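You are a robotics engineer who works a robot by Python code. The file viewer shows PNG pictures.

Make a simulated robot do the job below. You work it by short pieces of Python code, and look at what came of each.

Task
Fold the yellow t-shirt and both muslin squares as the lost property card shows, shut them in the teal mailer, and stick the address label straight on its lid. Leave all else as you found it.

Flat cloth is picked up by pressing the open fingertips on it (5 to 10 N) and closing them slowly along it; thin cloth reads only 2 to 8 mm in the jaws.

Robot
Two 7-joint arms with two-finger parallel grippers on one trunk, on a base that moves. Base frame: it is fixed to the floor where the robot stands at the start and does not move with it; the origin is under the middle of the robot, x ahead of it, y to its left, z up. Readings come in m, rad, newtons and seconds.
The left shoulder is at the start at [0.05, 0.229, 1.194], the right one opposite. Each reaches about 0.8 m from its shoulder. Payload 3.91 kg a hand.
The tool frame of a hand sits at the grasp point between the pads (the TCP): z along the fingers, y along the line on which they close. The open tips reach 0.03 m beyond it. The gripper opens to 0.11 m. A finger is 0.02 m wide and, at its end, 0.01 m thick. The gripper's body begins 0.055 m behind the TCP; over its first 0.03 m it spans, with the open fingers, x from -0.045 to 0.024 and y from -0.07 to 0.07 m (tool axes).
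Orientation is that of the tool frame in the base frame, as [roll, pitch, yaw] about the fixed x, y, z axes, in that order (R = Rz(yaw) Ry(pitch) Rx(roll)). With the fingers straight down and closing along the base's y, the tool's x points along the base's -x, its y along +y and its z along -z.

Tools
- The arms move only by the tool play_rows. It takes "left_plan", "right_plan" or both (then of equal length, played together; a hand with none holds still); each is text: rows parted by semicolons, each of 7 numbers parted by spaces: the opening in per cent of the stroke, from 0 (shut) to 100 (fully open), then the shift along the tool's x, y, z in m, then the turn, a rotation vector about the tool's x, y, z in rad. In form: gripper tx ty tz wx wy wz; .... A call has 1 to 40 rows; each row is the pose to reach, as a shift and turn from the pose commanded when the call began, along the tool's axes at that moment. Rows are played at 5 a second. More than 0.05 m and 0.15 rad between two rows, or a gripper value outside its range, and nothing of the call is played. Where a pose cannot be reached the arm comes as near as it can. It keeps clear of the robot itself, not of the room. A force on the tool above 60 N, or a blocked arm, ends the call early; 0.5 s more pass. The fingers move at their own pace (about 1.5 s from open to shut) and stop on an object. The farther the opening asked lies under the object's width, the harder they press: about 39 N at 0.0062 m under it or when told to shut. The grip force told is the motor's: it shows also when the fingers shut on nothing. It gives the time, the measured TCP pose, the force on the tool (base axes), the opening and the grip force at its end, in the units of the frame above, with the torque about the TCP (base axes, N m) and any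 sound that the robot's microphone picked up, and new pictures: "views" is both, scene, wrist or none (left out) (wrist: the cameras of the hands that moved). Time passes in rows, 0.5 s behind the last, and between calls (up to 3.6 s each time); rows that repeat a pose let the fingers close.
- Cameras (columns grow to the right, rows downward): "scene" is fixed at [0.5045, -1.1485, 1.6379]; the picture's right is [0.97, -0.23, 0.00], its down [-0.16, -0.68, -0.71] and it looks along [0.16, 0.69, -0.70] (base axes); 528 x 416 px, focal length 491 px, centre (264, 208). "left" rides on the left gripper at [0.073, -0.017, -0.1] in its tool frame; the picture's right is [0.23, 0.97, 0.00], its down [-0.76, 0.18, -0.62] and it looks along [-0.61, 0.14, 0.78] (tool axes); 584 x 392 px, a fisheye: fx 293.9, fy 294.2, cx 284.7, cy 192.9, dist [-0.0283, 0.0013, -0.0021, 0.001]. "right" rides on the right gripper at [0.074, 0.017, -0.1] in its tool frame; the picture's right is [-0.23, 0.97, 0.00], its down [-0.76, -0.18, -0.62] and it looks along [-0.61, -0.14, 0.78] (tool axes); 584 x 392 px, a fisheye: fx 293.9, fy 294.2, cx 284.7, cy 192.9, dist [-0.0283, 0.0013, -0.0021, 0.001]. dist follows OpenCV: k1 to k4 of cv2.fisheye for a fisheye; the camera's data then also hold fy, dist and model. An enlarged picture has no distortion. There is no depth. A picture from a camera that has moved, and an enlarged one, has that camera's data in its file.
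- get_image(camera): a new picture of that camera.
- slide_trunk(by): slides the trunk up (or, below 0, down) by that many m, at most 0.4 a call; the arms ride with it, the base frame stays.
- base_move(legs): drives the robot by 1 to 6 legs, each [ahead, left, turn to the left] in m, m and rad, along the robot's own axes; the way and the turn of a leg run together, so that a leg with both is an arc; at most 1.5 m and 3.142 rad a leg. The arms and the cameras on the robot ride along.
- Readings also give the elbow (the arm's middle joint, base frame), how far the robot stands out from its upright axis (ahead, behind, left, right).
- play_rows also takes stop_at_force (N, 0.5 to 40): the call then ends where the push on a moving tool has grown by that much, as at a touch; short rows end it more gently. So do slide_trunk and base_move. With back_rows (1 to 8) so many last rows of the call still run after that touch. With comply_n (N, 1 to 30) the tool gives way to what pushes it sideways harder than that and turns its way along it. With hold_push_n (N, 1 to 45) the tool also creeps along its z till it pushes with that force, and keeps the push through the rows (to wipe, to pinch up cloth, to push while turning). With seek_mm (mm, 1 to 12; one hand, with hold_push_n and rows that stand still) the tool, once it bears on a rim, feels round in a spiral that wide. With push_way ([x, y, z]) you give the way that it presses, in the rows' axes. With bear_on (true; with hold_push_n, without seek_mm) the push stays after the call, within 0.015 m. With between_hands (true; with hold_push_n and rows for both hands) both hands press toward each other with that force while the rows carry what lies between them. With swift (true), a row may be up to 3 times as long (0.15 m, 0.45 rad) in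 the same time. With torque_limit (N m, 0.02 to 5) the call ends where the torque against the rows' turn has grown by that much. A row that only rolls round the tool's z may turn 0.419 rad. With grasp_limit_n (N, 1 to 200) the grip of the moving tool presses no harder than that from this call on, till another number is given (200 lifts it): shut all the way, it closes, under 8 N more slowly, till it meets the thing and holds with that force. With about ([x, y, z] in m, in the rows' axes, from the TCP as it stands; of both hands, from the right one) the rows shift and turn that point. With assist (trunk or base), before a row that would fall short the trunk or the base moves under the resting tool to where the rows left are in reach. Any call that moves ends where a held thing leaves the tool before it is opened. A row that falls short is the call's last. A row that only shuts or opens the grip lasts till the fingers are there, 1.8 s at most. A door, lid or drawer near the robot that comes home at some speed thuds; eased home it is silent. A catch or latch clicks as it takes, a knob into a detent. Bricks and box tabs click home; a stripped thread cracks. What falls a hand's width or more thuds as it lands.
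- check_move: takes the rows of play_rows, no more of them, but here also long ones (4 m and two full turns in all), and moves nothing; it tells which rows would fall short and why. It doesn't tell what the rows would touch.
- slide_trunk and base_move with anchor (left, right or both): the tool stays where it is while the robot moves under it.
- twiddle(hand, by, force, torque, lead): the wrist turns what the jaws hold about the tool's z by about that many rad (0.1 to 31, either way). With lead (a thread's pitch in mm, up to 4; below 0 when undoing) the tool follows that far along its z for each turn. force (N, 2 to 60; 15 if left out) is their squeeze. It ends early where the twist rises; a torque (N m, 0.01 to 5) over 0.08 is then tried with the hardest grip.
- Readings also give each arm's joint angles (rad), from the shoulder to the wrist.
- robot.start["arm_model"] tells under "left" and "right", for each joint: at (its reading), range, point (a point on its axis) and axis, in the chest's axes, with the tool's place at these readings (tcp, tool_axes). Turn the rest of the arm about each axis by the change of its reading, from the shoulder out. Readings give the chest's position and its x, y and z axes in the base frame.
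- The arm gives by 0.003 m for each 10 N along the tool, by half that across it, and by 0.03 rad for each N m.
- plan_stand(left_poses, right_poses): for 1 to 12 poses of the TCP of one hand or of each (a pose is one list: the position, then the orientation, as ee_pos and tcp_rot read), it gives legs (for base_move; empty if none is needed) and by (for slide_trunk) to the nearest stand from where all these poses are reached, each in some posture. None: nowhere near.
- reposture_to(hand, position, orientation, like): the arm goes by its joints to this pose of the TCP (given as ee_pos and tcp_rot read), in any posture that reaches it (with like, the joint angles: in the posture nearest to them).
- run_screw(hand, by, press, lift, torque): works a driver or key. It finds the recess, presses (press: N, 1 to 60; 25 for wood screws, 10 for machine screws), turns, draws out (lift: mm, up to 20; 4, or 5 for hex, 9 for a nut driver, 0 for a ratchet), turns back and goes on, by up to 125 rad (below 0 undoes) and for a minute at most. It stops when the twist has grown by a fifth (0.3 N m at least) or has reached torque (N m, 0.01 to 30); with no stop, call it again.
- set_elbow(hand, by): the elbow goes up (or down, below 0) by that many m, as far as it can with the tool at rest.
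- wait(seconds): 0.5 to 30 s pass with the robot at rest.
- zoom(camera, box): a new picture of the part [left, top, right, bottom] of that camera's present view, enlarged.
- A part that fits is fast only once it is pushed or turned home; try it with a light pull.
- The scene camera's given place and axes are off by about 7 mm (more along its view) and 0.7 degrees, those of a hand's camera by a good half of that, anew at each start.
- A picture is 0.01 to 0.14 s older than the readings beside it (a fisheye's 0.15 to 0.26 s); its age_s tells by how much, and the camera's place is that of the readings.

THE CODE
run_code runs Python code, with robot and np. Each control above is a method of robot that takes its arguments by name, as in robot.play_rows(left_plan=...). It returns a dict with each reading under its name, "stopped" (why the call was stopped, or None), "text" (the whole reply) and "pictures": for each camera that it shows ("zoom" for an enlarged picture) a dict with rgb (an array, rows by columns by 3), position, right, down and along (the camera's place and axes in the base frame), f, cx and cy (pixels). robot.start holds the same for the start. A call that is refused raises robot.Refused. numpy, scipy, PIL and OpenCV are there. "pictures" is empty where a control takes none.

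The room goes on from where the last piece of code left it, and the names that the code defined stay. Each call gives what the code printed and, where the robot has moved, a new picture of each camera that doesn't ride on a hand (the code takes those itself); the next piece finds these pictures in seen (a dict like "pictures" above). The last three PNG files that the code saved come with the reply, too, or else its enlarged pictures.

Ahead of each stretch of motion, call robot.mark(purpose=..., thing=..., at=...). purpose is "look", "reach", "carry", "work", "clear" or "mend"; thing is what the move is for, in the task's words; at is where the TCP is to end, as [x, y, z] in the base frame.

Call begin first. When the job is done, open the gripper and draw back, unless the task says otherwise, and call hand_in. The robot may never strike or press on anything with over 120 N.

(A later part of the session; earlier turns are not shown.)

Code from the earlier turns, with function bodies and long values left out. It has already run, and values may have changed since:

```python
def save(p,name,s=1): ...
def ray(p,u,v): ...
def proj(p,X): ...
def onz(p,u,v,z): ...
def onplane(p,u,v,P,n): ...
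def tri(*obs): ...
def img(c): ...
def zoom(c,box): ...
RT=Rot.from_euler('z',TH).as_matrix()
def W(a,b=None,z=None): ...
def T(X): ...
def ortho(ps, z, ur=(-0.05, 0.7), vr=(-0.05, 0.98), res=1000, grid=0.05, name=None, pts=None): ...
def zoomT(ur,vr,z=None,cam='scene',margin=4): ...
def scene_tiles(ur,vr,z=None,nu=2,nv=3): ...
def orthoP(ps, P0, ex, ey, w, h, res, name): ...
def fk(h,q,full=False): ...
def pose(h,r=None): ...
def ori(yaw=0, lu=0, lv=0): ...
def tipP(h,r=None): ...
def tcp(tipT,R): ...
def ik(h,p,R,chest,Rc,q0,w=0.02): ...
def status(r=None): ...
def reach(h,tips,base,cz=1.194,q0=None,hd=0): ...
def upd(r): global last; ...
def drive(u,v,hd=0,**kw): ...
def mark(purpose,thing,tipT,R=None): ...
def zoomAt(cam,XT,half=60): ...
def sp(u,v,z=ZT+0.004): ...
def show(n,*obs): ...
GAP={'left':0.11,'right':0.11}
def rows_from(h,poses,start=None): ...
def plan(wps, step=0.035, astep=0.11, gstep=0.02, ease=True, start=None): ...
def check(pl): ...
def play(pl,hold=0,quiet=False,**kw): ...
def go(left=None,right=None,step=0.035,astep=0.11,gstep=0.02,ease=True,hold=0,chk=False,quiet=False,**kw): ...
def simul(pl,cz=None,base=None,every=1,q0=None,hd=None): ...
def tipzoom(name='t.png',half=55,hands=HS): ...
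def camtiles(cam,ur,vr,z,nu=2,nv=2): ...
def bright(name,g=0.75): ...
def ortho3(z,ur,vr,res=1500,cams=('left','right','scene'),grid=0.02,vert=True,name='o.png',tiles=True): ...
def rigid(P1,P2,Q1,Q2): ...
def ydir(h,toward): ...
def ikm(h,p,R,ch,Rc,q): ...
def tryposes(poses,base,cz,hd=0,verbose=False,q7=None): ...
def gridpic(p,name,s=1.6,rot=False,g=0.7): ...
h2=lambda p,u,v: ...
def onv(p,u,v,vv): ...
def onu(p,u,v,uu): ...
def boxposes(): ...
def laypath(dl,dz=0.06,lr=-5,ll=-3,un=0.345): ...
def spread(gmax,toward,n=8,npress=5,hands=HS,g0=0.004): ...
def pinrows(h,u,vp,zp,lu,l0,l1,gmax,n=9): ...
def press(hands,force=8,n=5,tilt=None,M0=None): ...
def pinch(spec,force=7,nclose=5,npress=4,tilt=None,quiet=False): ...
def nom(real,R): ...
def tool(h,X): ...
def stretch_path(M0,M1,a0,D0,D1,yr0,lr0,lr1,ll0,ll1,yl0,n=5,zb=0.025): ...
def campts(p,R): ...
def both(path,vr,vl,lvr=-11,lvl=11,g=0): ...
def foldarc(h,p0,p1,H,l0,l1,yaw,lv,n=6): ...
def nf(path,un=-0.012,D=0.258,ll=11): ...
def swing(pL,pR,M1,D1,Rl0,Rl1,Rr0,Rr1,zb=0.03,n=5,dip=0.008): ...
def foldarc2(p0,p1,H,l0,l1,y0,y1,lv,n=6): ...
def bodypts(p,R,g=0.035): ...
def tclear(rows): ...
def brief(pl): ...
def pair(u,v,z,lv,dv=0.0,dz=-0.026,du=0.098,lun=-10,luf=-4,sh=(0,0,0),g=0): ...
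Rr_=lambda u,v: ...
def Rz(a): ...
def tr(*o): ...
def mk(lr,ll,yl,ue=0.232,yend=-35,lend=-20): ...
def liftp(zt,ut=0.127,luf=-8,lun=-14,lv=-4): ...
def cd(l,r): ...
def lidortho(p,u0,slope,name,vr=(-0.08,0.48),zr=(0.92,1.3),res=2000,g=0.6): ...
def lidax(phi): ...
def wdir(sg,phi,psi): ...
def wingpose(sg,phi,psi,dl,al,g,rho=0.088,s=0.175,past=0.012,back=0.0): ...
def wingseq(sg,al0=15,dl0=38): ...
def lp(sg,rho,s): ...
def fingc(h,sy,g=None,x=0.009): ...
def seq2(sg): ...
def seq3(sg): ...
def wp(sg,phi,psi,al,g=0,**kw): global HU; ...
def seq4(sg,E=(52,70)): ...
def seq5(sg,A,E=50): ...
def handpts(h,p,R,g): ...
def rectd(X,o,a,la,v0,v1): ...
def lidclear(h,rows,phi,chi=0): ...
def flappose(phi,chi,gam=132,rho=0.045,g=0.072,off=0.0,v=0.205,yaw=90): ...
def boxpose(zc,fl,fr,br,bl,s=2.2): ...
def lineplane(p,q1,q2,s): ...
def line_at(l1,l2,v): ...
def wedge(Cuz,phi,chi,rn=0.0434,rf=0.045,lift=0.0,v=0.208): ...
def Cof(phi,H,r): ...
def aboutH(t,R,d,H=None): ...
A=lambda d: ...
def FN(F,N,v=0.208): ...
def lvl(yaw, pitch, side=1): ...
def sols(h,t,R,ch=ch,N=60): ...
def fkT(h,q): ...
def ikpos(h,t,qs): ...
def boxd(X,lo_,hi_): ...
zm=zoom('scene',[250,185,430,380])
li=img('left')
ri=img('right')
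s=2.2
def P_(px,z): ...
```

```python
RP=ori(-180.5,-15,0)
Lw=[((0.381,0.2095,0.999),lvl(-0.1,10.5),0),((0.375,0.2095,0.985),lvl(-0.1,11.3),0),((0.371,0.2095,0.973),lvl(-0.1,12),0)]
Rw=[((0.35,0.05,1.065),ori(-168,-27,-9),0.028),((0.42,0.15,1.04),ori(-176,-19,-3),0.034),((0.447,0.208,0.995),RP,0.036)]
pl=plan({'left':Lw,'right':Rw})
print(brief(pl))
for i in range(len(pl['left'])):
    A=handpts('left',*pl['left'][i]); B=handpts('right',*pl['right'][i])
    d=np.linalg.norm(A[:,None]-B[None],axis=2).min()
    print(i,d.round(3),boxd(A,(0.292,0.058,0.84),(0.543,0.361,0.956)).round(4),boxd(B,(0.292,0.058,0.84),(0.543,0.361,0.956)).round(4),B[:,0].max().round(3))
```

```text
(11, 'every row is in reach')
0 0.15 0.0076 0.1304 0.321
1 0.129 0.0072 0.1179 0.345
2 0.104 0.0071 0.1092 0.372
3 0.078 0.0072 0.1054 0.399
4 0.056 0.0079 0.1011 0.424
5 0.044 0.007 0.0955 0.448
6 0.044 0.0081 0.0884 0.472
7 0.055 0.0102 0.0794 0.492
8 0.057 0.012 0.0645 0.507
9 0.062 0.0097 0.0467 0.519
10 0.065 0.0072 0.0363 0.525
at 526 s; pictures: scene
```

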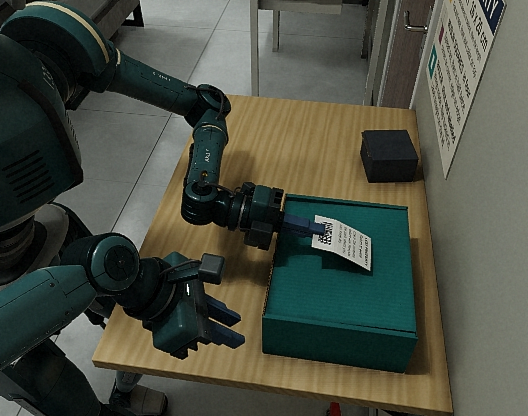

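```python
mark('carry','address label',(0.369,0.2095,0.9645),lvl(-0.1,12))
r=play(pl)
zm=zoom('scene',[250,185,430,380]); gridpic(zm,'a.png',2.2)
li=img('left'); gridpic(li,'b.png',1.8)
ri=img('right'); gridpic(ri,'c.png',1.8)
```

```text
left joints allow a turn about the tool's z of: [4.014, -3.316]
right joints allow a turn about the tool's z of: [2.094, -3.84]
left tip [0.3707 0.2098 0.9729] z [ 0.98 -0.   -0.2 ] x [ 0.    1.   -0.01] gap 0.0 grip 39.0 F [ 0.2 -2.1 -0.3] 
    q [ 0.81  0.5  -1.45  1.94 -0.5  -1.4  -0.03] elb [0.091 0.505 1.031]
right tip [0.4466 0.2083 0.9952] z [ 0.26 -0.   -0.97] x [ 0.97 -0.01  0.26] gap 0.0367 grip 0.0 F [ 0.  -0.1  0.4] 
    q [ 1.69 -0.2  -1.95  0.72 -1.39  1.24  0.92] elb [ 0.183 -0.004  1.252]
base [-0.1659  0.1472] -0.1 chest z 1.2237 t 529.0 stopped None
at 529 s; pictures: scene, a.png, b.png, c.png
```

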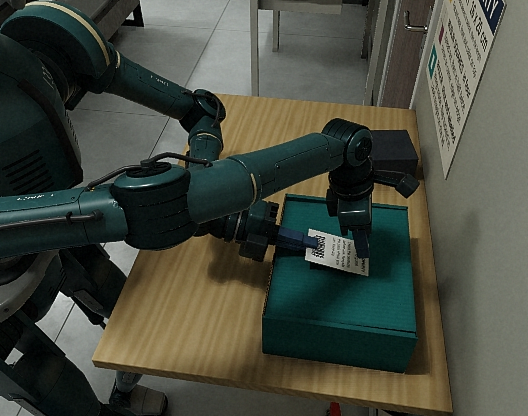

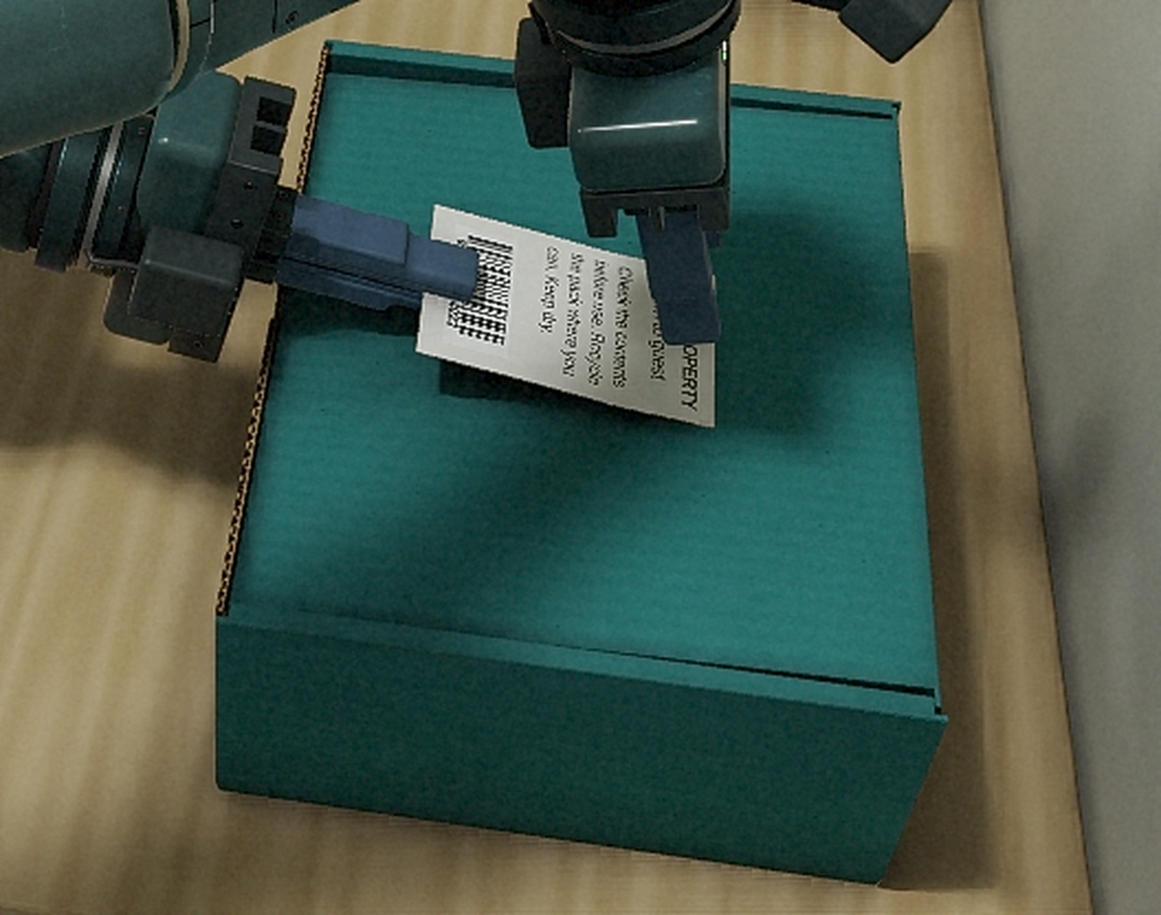

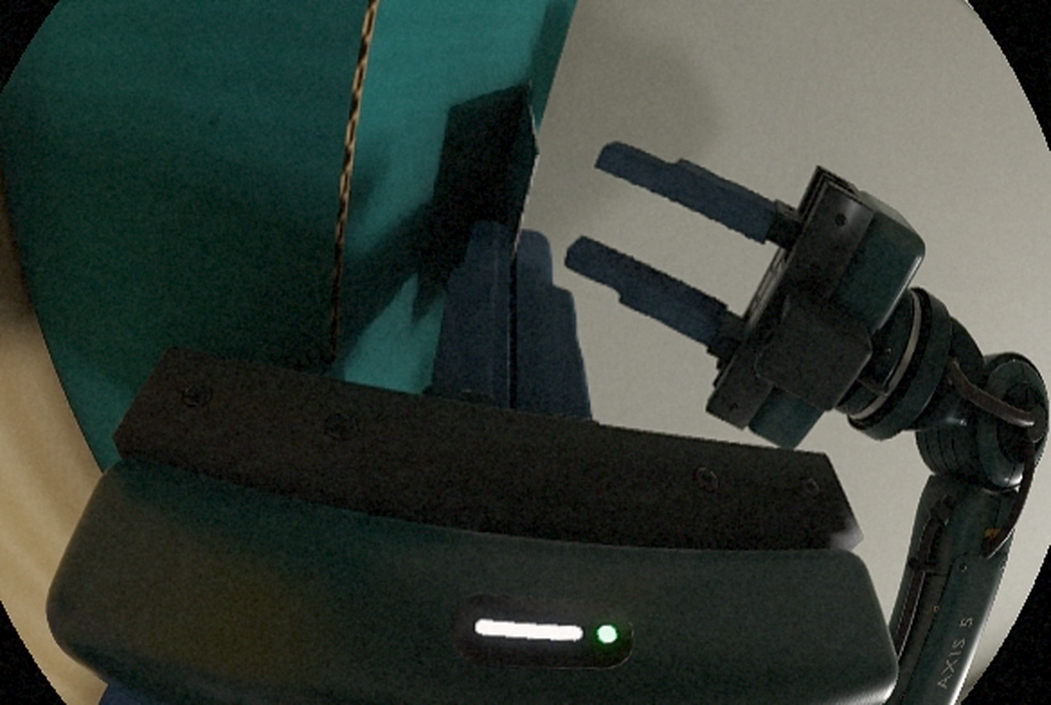

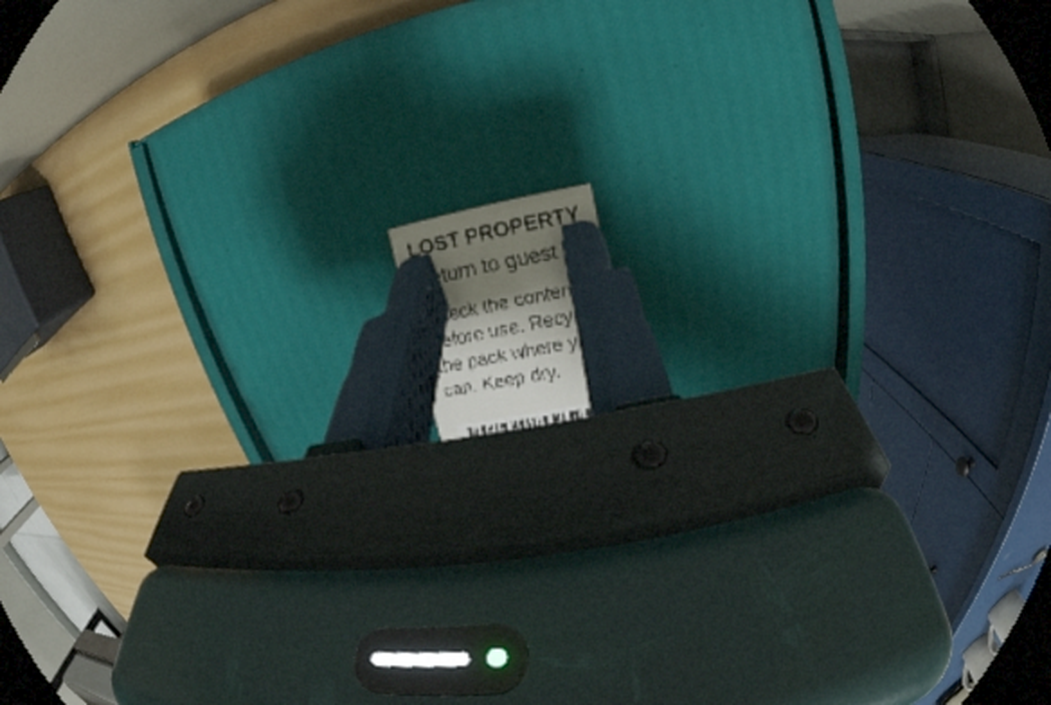

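```python
s=1.8
def Q_(px,z): return T(onz(ri,px[0]/s,px[1]/s,z))
for z in (0.948,0.953,0.958):
    a,b=Q_((388,229),z),Q_((589,184),z); print('far',z,a.round(4),b.round(4),np.linalg.norm(a-b).round(4),np.degrees(np.arctan2(-(a-b)[0],(a-b)[1])).round(2),((a+b)/2).round(4))
a,b=Q_((146,141),0.955),Q_((470,1),0.955); print('back',a.round(4),b.round(4),np.degrees(np.arctan2(-(a-b)[0],(a-b)[1])).round(2))
a,b=Q_((130,143),0.956),Q_((246,462),0.956); print('left rim',a.round(4),b.round(4),np.degrees(np.arctan2((a-b)[1],(a-b)[0])).round(2))
a,b=Q_((833,2),0.956),Q_((861,370),0.956); print('right rim',a.round(4),b.round(4),np.degrees(np.arctan2((a-b)[1],(a-b)[0])).round(2))
s=2.2
print([P_(p,z).round(4) for p,z in [((714,427),0.948),((607,404),0.949),((415,351),0.972),((435,205),0.972)]])
```

```text
far 0.948 [0.461  0.2558 0.948 ] [0.4607 0.1788 0.948 ] 0.077 -0.2 [0.4608 0.2173 0.948 ]
far 0.953 [0.4616 0.2541 0.953 ] [0.4613 0.1791 0.953 ] 0.075 -0.2 [0.4614 0.2166 0.953 ]
far 0.958 [0.4622 0.2524 0.958 ] [0.4619 0.1794 0.958 ] 0.073 -0.2 [0.4621 0.2159 0.958 ]
back [0.5334 0.3531 0.955 ] [0.5354 0.2044 0.955 ] 0.79
left rim [0.5365 0.3624 0.956 ] [0.3722 0.3649 0.956 ] -0.88
right rim [0.5205 0.0695 0.956 ] [0.365  0.0696 0.956 ] -0.03
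[array([0.469 , 0.1654, 0.948 ]), array([0.4291, 0.1698, 0.949 ]), array([0.3556, 0.1661, 0.972 ]), array([0.3572, 0.2411, 0.972 ])]
at 529 s; pictures: none, as the robot has not moved
```

```python
mark('work','address label',(0.449,0.2166,0.953),RP)
r=go(left=[((0.3695,0.2098,0.9675),lvl(-0.1,12),0),((0.3692,0.2098,0.9665),None,0)],right=[((0.4485,0.215,0.968),RP,0.036),((0.449,0.2166,0.950),RP,0.036)],step=0.008,stop_at_force=3)
```

```text
left joints allow a turn about the tool's z of: [4.014, -3.316]
right joints allow a turn about the tool's z of: [2.094, -3.84]
stopped in row 8 (right hand): the force on the tool changed by as much as was asked; the commanded pose now lies on the row's line, as far along as the tool got
left tip [0.3698 0.21   0.9672] z [ 0.98 -0.   -0.21] x [0. 1. 0.] gap 0.0 grip 38.4 F [ 0.2 -1.9 -0.4] 
    q [ 0.8   0.49 -1.45  1.94 -0.5  -1.4  -0.03] elb [0.091 0.503 1.029]
right tip [0.4494 0.2164 0.9584] z [ 0.26  0.   -0.97] x [ 0.97 -0.01  0.26] gap 0.0367 grip 0.1 F [ 0.  -0.1  0.1] 
    q [ 1.61 -0.25 -1.98  0.63 -1.42  1.19  0.91] elb [0.179 0.011 1.226]
base [-0.1659  0.1472] -0.1 chest z 1.2236 t 531.5 stopped stopped in row 8 (right hand): the force on the tool changed by as much as was asked; the commanded pose now lies on the row's line, as far along as the tool got
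at 531 s; pictures: scene
```

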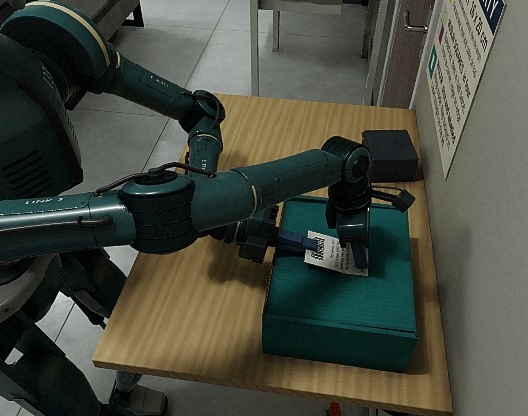

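```python
def dab(h='right',force=10,n=6,**kw):
    p,R=pose(h); w=R.T@np.array([0,0,-1.0])
    r=play({h:[(p,R,GAP[h])]*n},hold_push_n=force,push_way=[round(float(x),3) for x in w],**kw)
    print('moment',np.round(RT.T@np.array(r[h+'_moment']),3))
    return r
r=dab(force=10,n=6,bear_on=True)
zm=zoom('scene',[250,185,430,380]); gridpic(zm,'a.png',2.2)
li=img('left'); gridpic(li,'b.png',1.8,g=0.55)
ri=img('right'); gridpic(ri,'c.png',1.8)
```

```text
right joints allow a turn about the tool's z of: [2.094, -3.84]
left tip [0.3699 0.2099 0.9666] z [ 0.98 -0.   -0.21] x [0. 1. 0.] gap 0.0 grip 38.5 F [ 1.7 -1.8 -1. ] 
    q [ 0.8   0.49 -1.45  1.93 -0.5  -1.4  -0.03] elb [0.089 0.503 1.029]
right tip [0.4494 0.2163 0.9574] z [ 0.26  0.   -0.97] x [ 0.96 -0.02  0.26] gap 0.0367 grip 0.1 F [-1.4 -0.8 10.6] 
    q [ 1.6  -0.25 -1.98  0.62 -1.42  1.18  0.91] elb [0.179 0.011 1.225]
base [-0.1659  0.1472] -0.1 chest z 1.2237 t 532.8 stopped None
moment [ 0.049  0.094 -0.02 ]
at 533 s; pictures: scene, a.png, b.png, c.png
```

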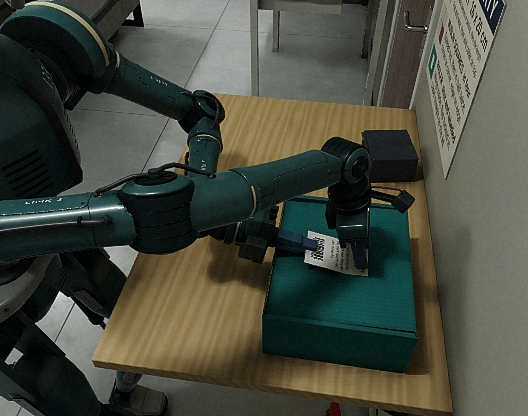

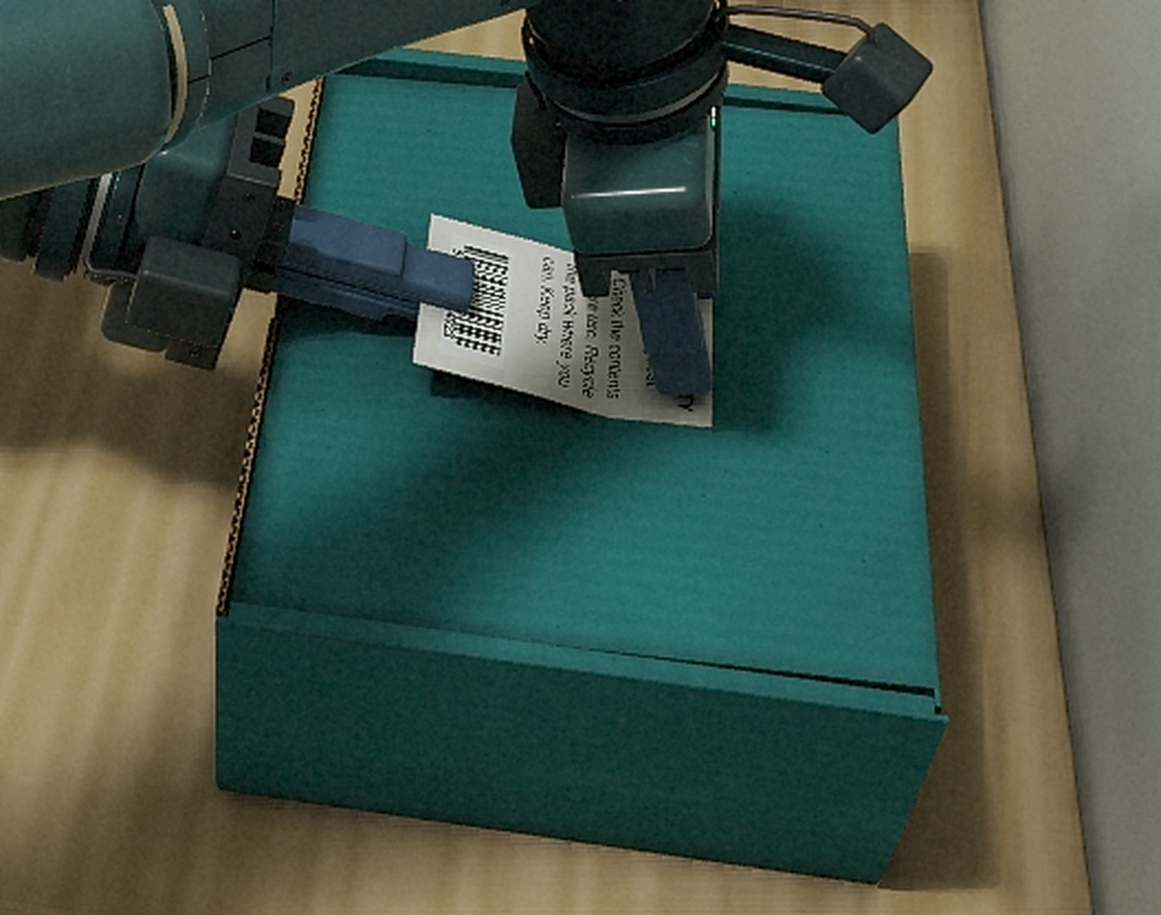

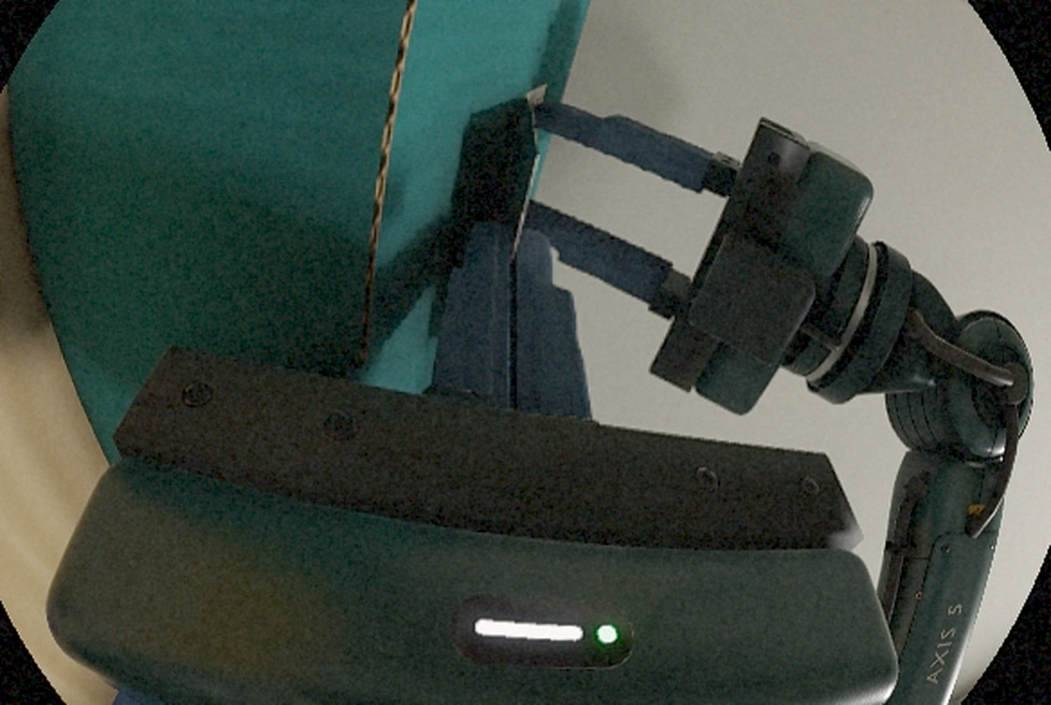

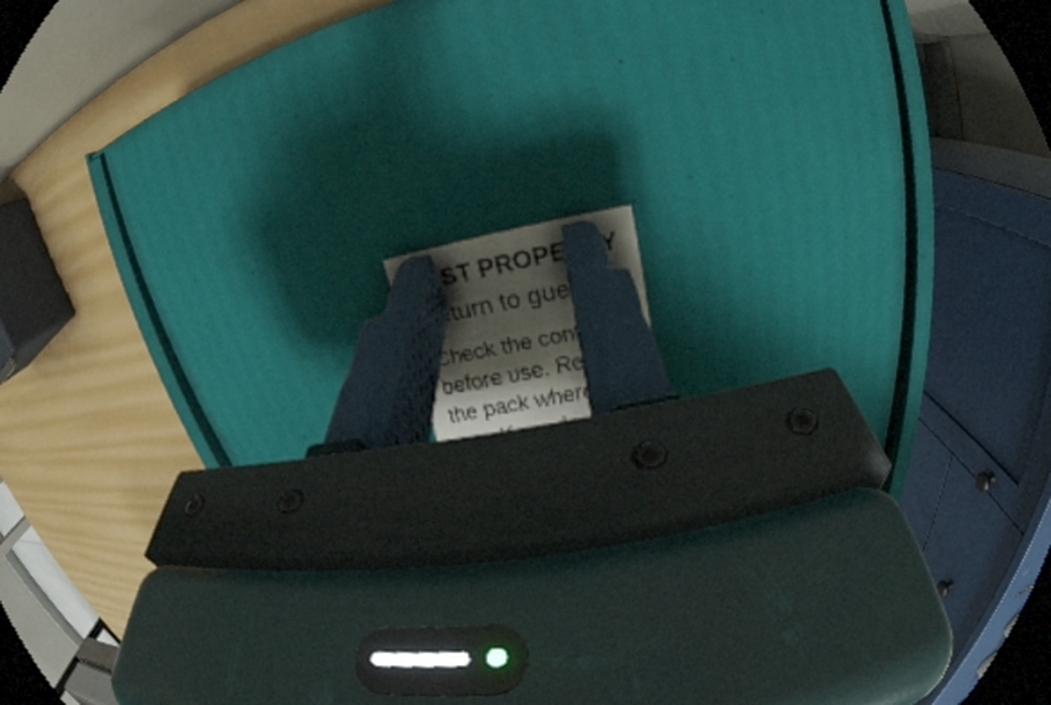

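```python
RL=lvl(-0.1,12)
mark('clear','address label',(0.335,0.21,0.978),RL)
pts=[((0.3699,0.2099,0.9686),0.008),((0.3690,0.2099,0.9696),0.008),((0.363,0.2099,0.9712),0.008),((0.353,0.2099,0.9735),0.008),((0.342,0.2099,0.9762),0.008),((0.335,0.21,0.978),0.008)]
pl={'left':[(tcp(t,RL),RL,g) for t,g in pts]}
print(brief(pl))
r=play(pl)
zm=zoom('scene',[250,185,430,380]); gridpic(zm,'a.png',2.2)
li=img('left'); gridpic(li,'b.png',1.8,g=0.55)
```

```text
(6, 'every row is in reach')
left joints allow a turn about the tool's z of: [4.014, -3.316]
left tip [0.3351 0.2089 0.9772] z [ 0.98 -0.   -0.21] x [0. 1. 0.] gap 0.008 grip 0.1 F [ 0.2 -1.8 -0.3] 
    q [ 0.76  0.51 -1.46  2.05 -0.54 -1.5  -0.07] elb [0.081 0.507 1.023]
right tip [0.4494 0.2163 0.9574] z [ 0.26  0.   -0.97] x [ 0.96 -0.02  0.26] gap 0.0367 grip 0.0 F [-1.9 -0.9  8.6] 
    q [ 1.6  -0.25 -1.98  0.62 -1.42  1.18  0.91] elb [0.179 0.011 1.225]
base [-0.1659  0.1472] -0.1 chest z 1.2237 t 535.2 stopped None
at 536 s; pictures: scene, a.png, b.png
```

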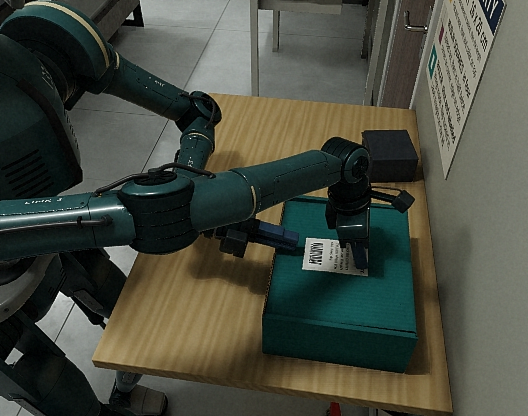

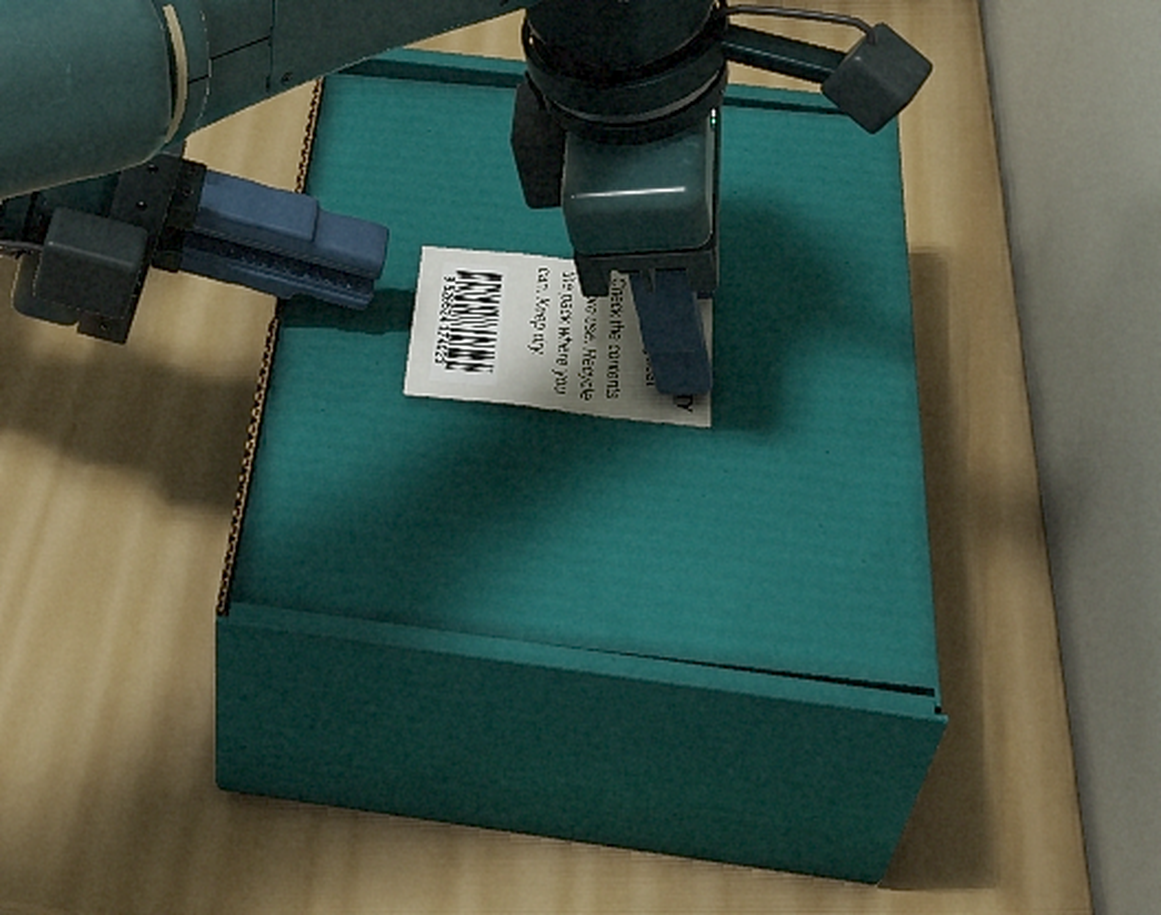

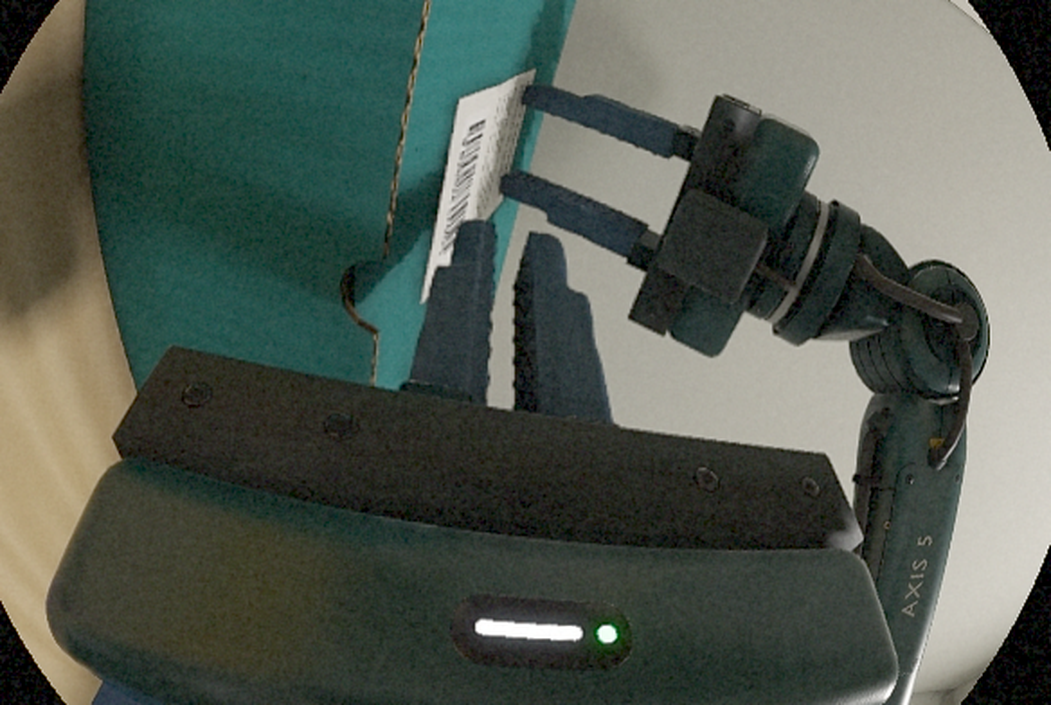

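```python
Lw=[((0.315,0.235,0.992),lvl(-5,15),0.02),((0.29,0.31,1.02),lvl(-14,21),0.04),((0.265,0.40,1.05),lvl(-22,27),0.06)]
Rw=[((0.444,0.2165,0.972),RP,0.036),((0.418,0.2168,0.972),RP,0.036),((0.411,0.2168,0.9615),RP,0.036)]
pl=plan({'left':Lw,'right':Rw})
print(brief(pl)); simul(pl,every=3)
for i in range(len(pl['left'])):
    A=handpts('left',*pl['left'][i]); B=handpts('right',*pl['right'][i])
    d=np.linalg.norm(A[:,None]-B[None],axis=2).min()
    print(i,d.round(3),boxd(A,(0.292,0.058,0.84),(0.543,0.361,0.956)).round(4),A[:,2].min().round(3),T(pl['right'][i][0]+0.03*pl['right'][i][1][:,2]).round(4))
```

```text
(8, 'every row is in reach')
left 0 [0.326 0.219 0.984] err 0.000 0.00 [ 0.77  0.57 -1.46  2.13 -0.5  -1.47 -0.08] elb [0.07 0.53 1.03]
left 3 [0.293 0.3   1.017] err 0.000 0.00 [ 0.85  1.06 -1.4   2.44 -0.21 -1.15 -0.12] elb [0.01 0.64 1.12]
left 6 [0.269 0.386 1.046] err 0.001 0.00 [ 0.96  1.57 -1.35  2.49  0.16 -0.6  -0.27] elb [-0.1   0.68  1.22]
left 7 [0.265 0.4   1.05 ] err 0.000 0.00 [ 0.96  1.64 -1.33  2.48  0.26 -0.51 -0.34] elb [-0.12  0.68  1.23]
right 0 [0.448 0.216 0.966] err 0.000 0.00 [ 1.62 -0.24 -1.97  0.65 -1.41  1.2   0.91] elb [0.18 0.01 1.23]
right 3 [0.42  0.217 0.972] err 0.000 0.00 [ 1.69 -0.16 -1.98  0.89 -1.43  1.18  1.06] elb [ 0.18 -0.02  1.25]
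right 6 [0.411 0.217 0.964] err 0.000 0.00 [ 1.69 -0.15 -1.99  0.95 -1.45  1.16  1.11] elb [ 0.19 -0.02  1.25]
right 7 [0.411 0.217 0.962] err 0.000 0.00 [ 1.69 -0.15 -2.    0.95 -1.45  1.16  1.11] elb [ 0.19 -0.02  1.25]
0 0.063 0.0115 0.935 [0.4476 0.2164 0.9655]
1 0.065 0.0184 0.95 [0.4425 0.2165 0.972 ]
2 0.058 0.0263 0.965 [0.431  0.2167 0.972 ]
3 0.054 0.0342 0.98 [0.42   0.2168 0.972 ]
4 0.06 0.0446 0.995 [0.4155 0.2168 0.9713]
5 0.079 0.0575 1.005 [0.4126 0.2168 0.968 ]
6 0.098 0.0731 1.011 [0.4112 0.2168 0.9639]
7 0.111 0.0837 1.014 [0.411  0.2168 0.9615]
at 536 s; pictures: scene
```

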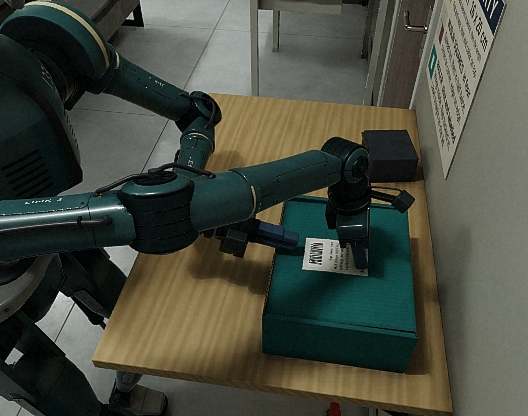

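```python
Lw=[((0.318,0.235,0.992),lvl(-4,15),0.02),((0.298,0.31,1.02),lvl(-11,21),0.04),((0.28,0.39,1.045),lvl(-17,26),0.06)]
pl=plan({'left':Lw,'right':Rw})
b=brief(pl); print(b)
assert b[1]=='every row is in reach'
mark('work','address label',(0.411,0.2168,0.956),RP)
r=play(pl)
r=dab(force=10,n=7)
zm=zoom('scene',[250,185,430,380]); gridpic(zm,'a.png',2.2)
ri=img('right'); gridpic(ri,'c.png',1.8)
```

```text
(8, 'every row is in reach')
left joints allow a turn about the tool's z of: [2.793, -3.142]
right joints allow a turn about the tool's z of: [1.92, -4.014]
left tip [0.2793 0.3899 1.0453] z [ 0.86 -0.26 -0.44] x [0.29 0.96 0.  ] gap 0.0602 grip 0.1 F [ 0.2 -1.4 -0.3] 
    q [ 0.92  1.52 -1.3   2.49  0.13 -0.72 -0.22] elb [-0.084  0.683  1.207]
right tip [0.4118 0.2164 0.9565] z [ 0.26  0.   -0.97] x [ 0.97 -0.01  0.26] gap 0.0367 grip 0.0 F [ 0.  -0.1  0.4] 
    q [ 1.68 -0.15 -2.    0.95 -1.46  1.15  1.11] elb [ 0.188 -0.021  1.248]
base [-0.1659  0.1472] -0.1 chest z 1.2234 t 538.3 stopped None
right joints allow a turn about the tool's z of: [1.92, -4.014]
left tip [0.2784 0.3909 1.0458] z [ 0.86 -0.26 -0.43] x [0.29 0.96 0.  ] gap 0.0602 grip 0.0 F [ 0.5 -1.4 -0.5] 
    q [ 0.92  1.52 -1.3   2.49  0.13 -0.71 -0.22] elb [-0.085  0.683  1.208]
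right tip [0.4118 0.2164 0.9558] z [ 0.26  0.   -0.97] x [ 0.97 -0.01  0.26] gap 0.0367 grip 0.0 F [-1.4 -1.5 10. ] 
    q [ 1.68 -0.15 -2.    0.95 -1.46  1.15  1.11] elb [ 0.188 -0.021  1.247]
base [-0.1659  0.1472] -0.1 chest z 1.2232 t 539.9 stopped None
moment [ 0.058  0.098 -0.04 ]
at 540 s; pictures: scene, a.png, c.png
```

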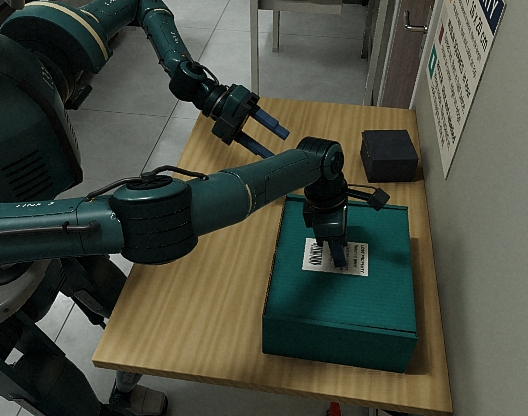

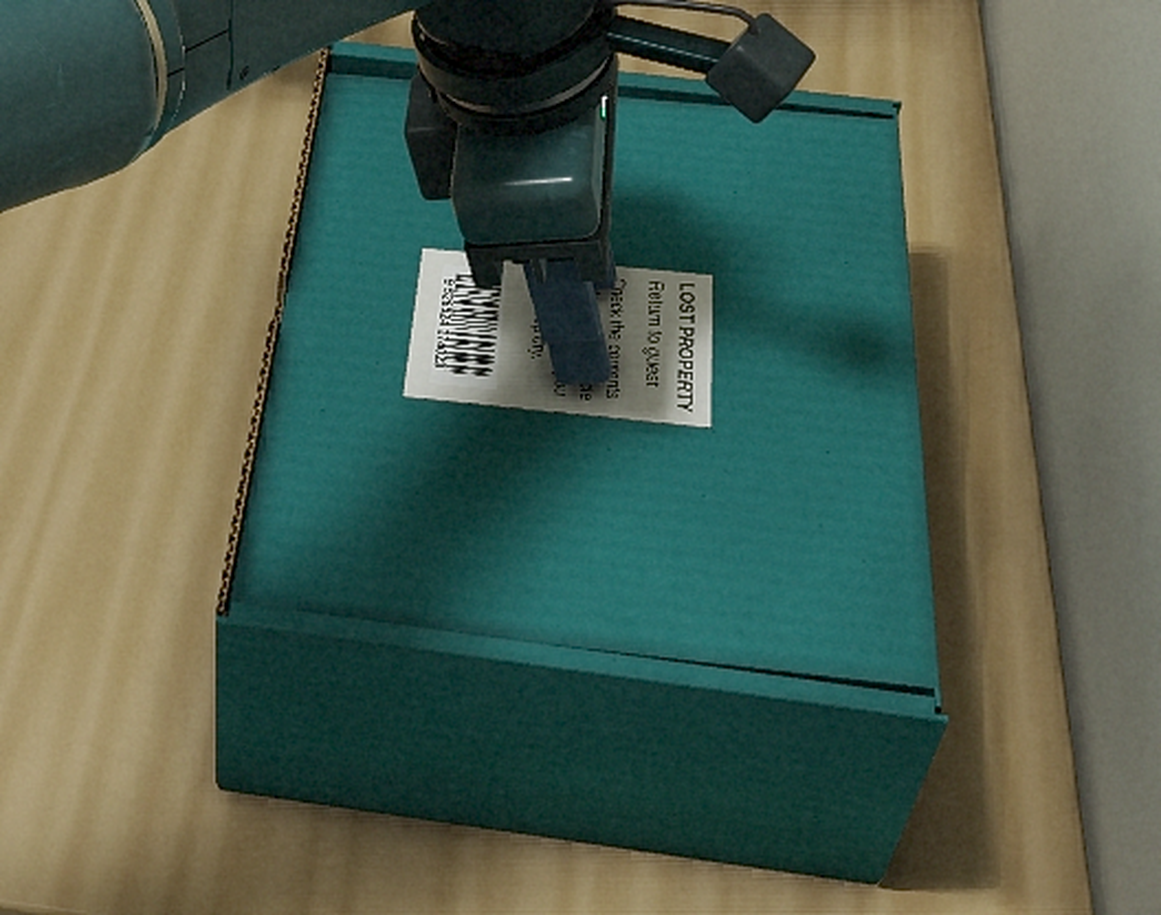

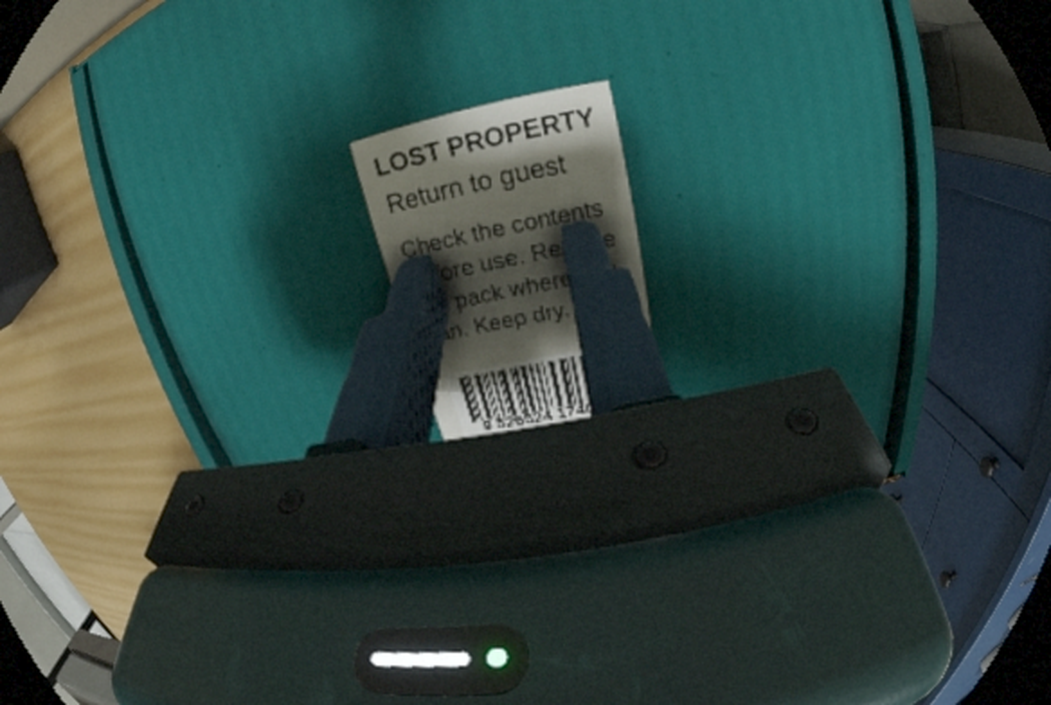

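```python
mark('work','address label',(0.371,0.217,0.954),RP)
pts=[(0.4105,0.2165,0.966),(0.403,0.2166,0.973),(0.388,0.2168,0.974),(0.375,0.217,0.970),(0.371,0.217,0.964),(0.371,0.217,0.9605)]
r=play({'right':[(tcp(t,RP),RP,0.036) for t in pts]})
r=dab(force=10,n=8)
zm=zoom('scene',[250,185,430,380]); gridpic(zm,'a.png',2.2)
ri=img('right'); gridpic(ri,'c.png',1.8)
```

```text
right joints allow a turn about the tool's z of: [1.745, -4.189]
left tip [0.2792 0.3908 1.0456] z [ 0.86 -0.26 -0.44] x [0.29 0.96 0.  ] gap 0.0602 grip 0.2 F [ 0.5 -1.5 -0.3] 
    q [ 0.92  1.53 -1.3   2.49  0.14 -0.71 -0.22] elb [-0.085  0.683  1.208]
right tip [0.3706 0.2171 0.9555] z [ 0.26 -0.01 -0.97] x [ 0.97 -0.01  0.26] gap 0.0367 grip 0.1 F [0.2 0.2 0.5] 
    q [ 1.73 -0.1  -2.01  1.18 -1.49  1.14  1.29] elb [ 0.188 -0.036  1.264]
base [-0.1659  0.1472] -0.1 chest z 1.2235 t 541.8 stopped None
right joints allow a turn about the tool's z of: [1.745, -4.189]
left tip [0.2786 0.3907 1.0459] z [ 0.86 -0.26 -0.43] x [0.29 0.96 0.  ] gap 0.0602 grip 0.0 F [ 0.6 -1.5 -0.3] 
    q [ 0.92  1.52 -1.3   2.49  0.13 -0.71 -0.22] elb [-0.085  0.683  1.208]
right tip [0.3705 0.2174 0.9542] z [ 0.26 -0.   -0.97] x [ 0.97 -0.01  0.26] gap 0.0364 grip 0.1 F [-0.9 -2.2  9.9] 
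    q [ 1.73 -0.09 -2.01  1.18 -1.5   1.13  1.3 ] elb [ 0.189 -0.037  1.263]
base [-0.1659  0.1472] -0.1 chest z 1.2234 t 543.5 stopped None
moment [ 0.103  0.094 -0.01 ]
at 544 s; pictures: scene, a.png, c.png
```

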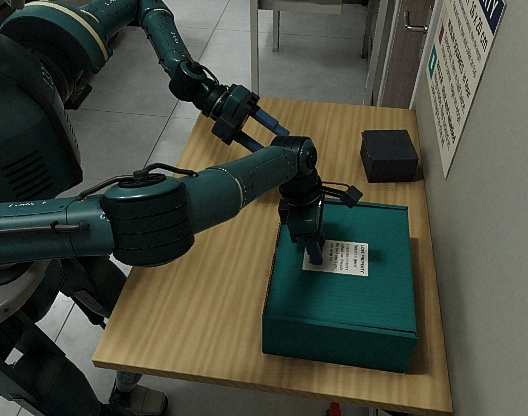

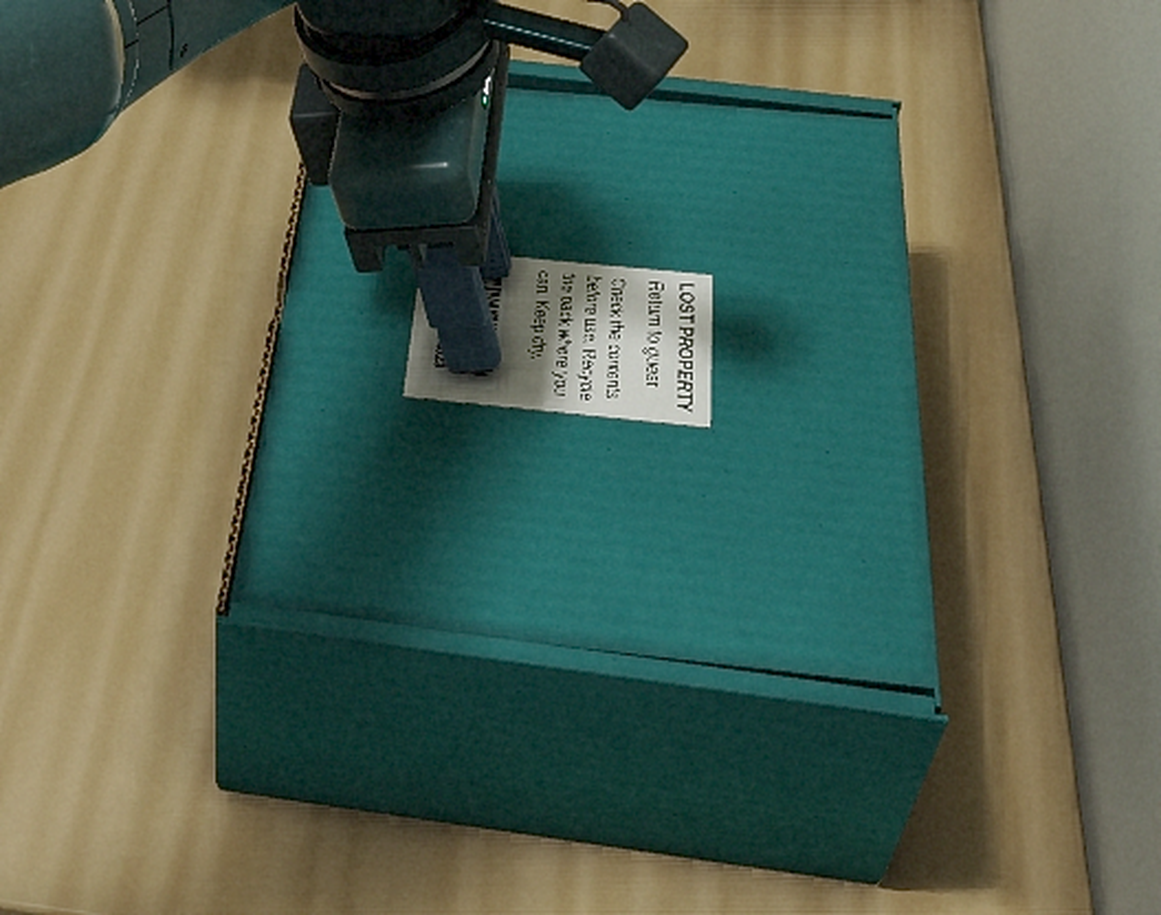

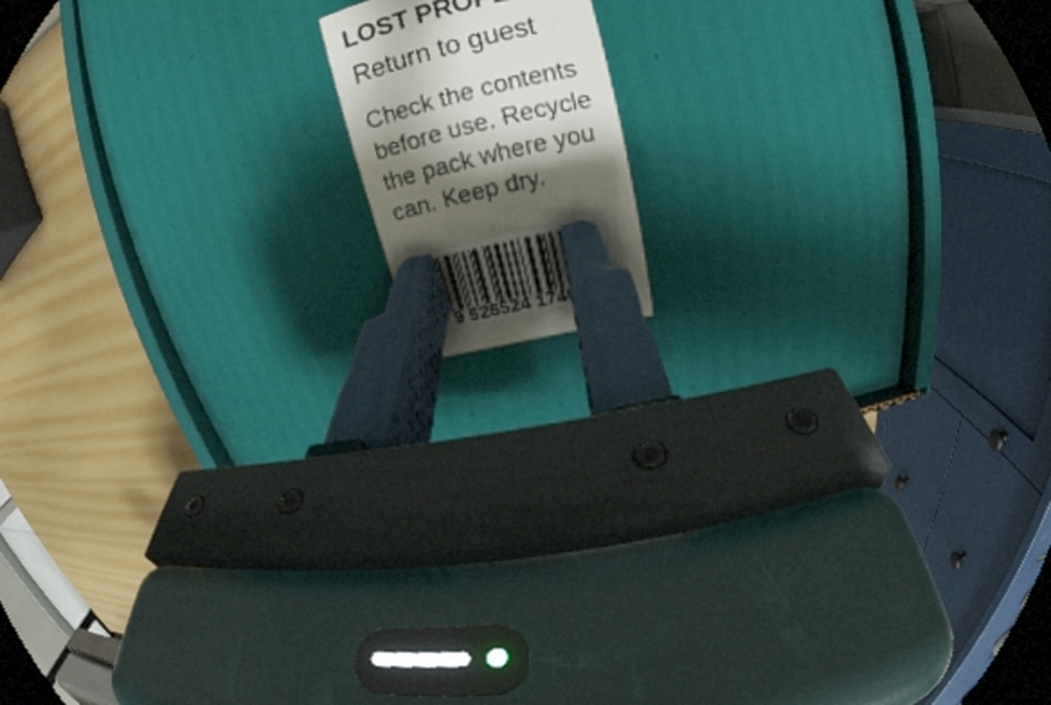

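```python
Rf=ori(-165,-32,-10)
Rw=[((0.366,0.212,1.005),RP,0.045),((0.32,0.12,1.07),ori(-174,-23,-4),0.07),((0.25,-0.03,1.10),Rf,0.09)]
pl=plan({'right':Rw}); b=brief(pl); print(b)
assert b[1]=='every row is in reach'
mark('clear','teal mailer',(0.25,-0.03,1.10),Rf)
r=play(pl)
zm=zoom('scene',[250,185,430,380]); gridpic(zm,'a.png',2.2)
li=img('left'); gridpic(li,'b.png',1.8)
ri=img('right'); gridpic(ri,'c.png',1.8)
```

```text
(12, 'every row is in reach')
right joints allow a turn about the tool's z of: [1.745, -4.189]
left tip [0.2792 0.3911 1.0455] z [ 0.86 -0.26 -0.44] x [0.29 0.96 0.  ] gap 0.0602 grip 0.1 F [ 0.5 -1.7 -0.3] 
    q [ 0.92  1.52 -1.3   2.49  0.13 -0.71 -0.22] elb [-0.085  0.683  1.208]
right tip [ 0.2508 -0.03    1.097 ] z [ 0.52  0.17 -0.84] x [0.81 0.21 0.55] gap 0.0886 grip 0.0 F [0.7 0.1 1.2] 
    q [ 2.26  1.04 -2.08  2.4  -1.79  1.09  1.15] elb [ 0.023 -0.342  1.326]
base [-0.1659  0.1472] -0.1 chest z 1.2239 t 546.4 stopped None
at 546 s; pictures: scene, a.png, b.png, c.png
```

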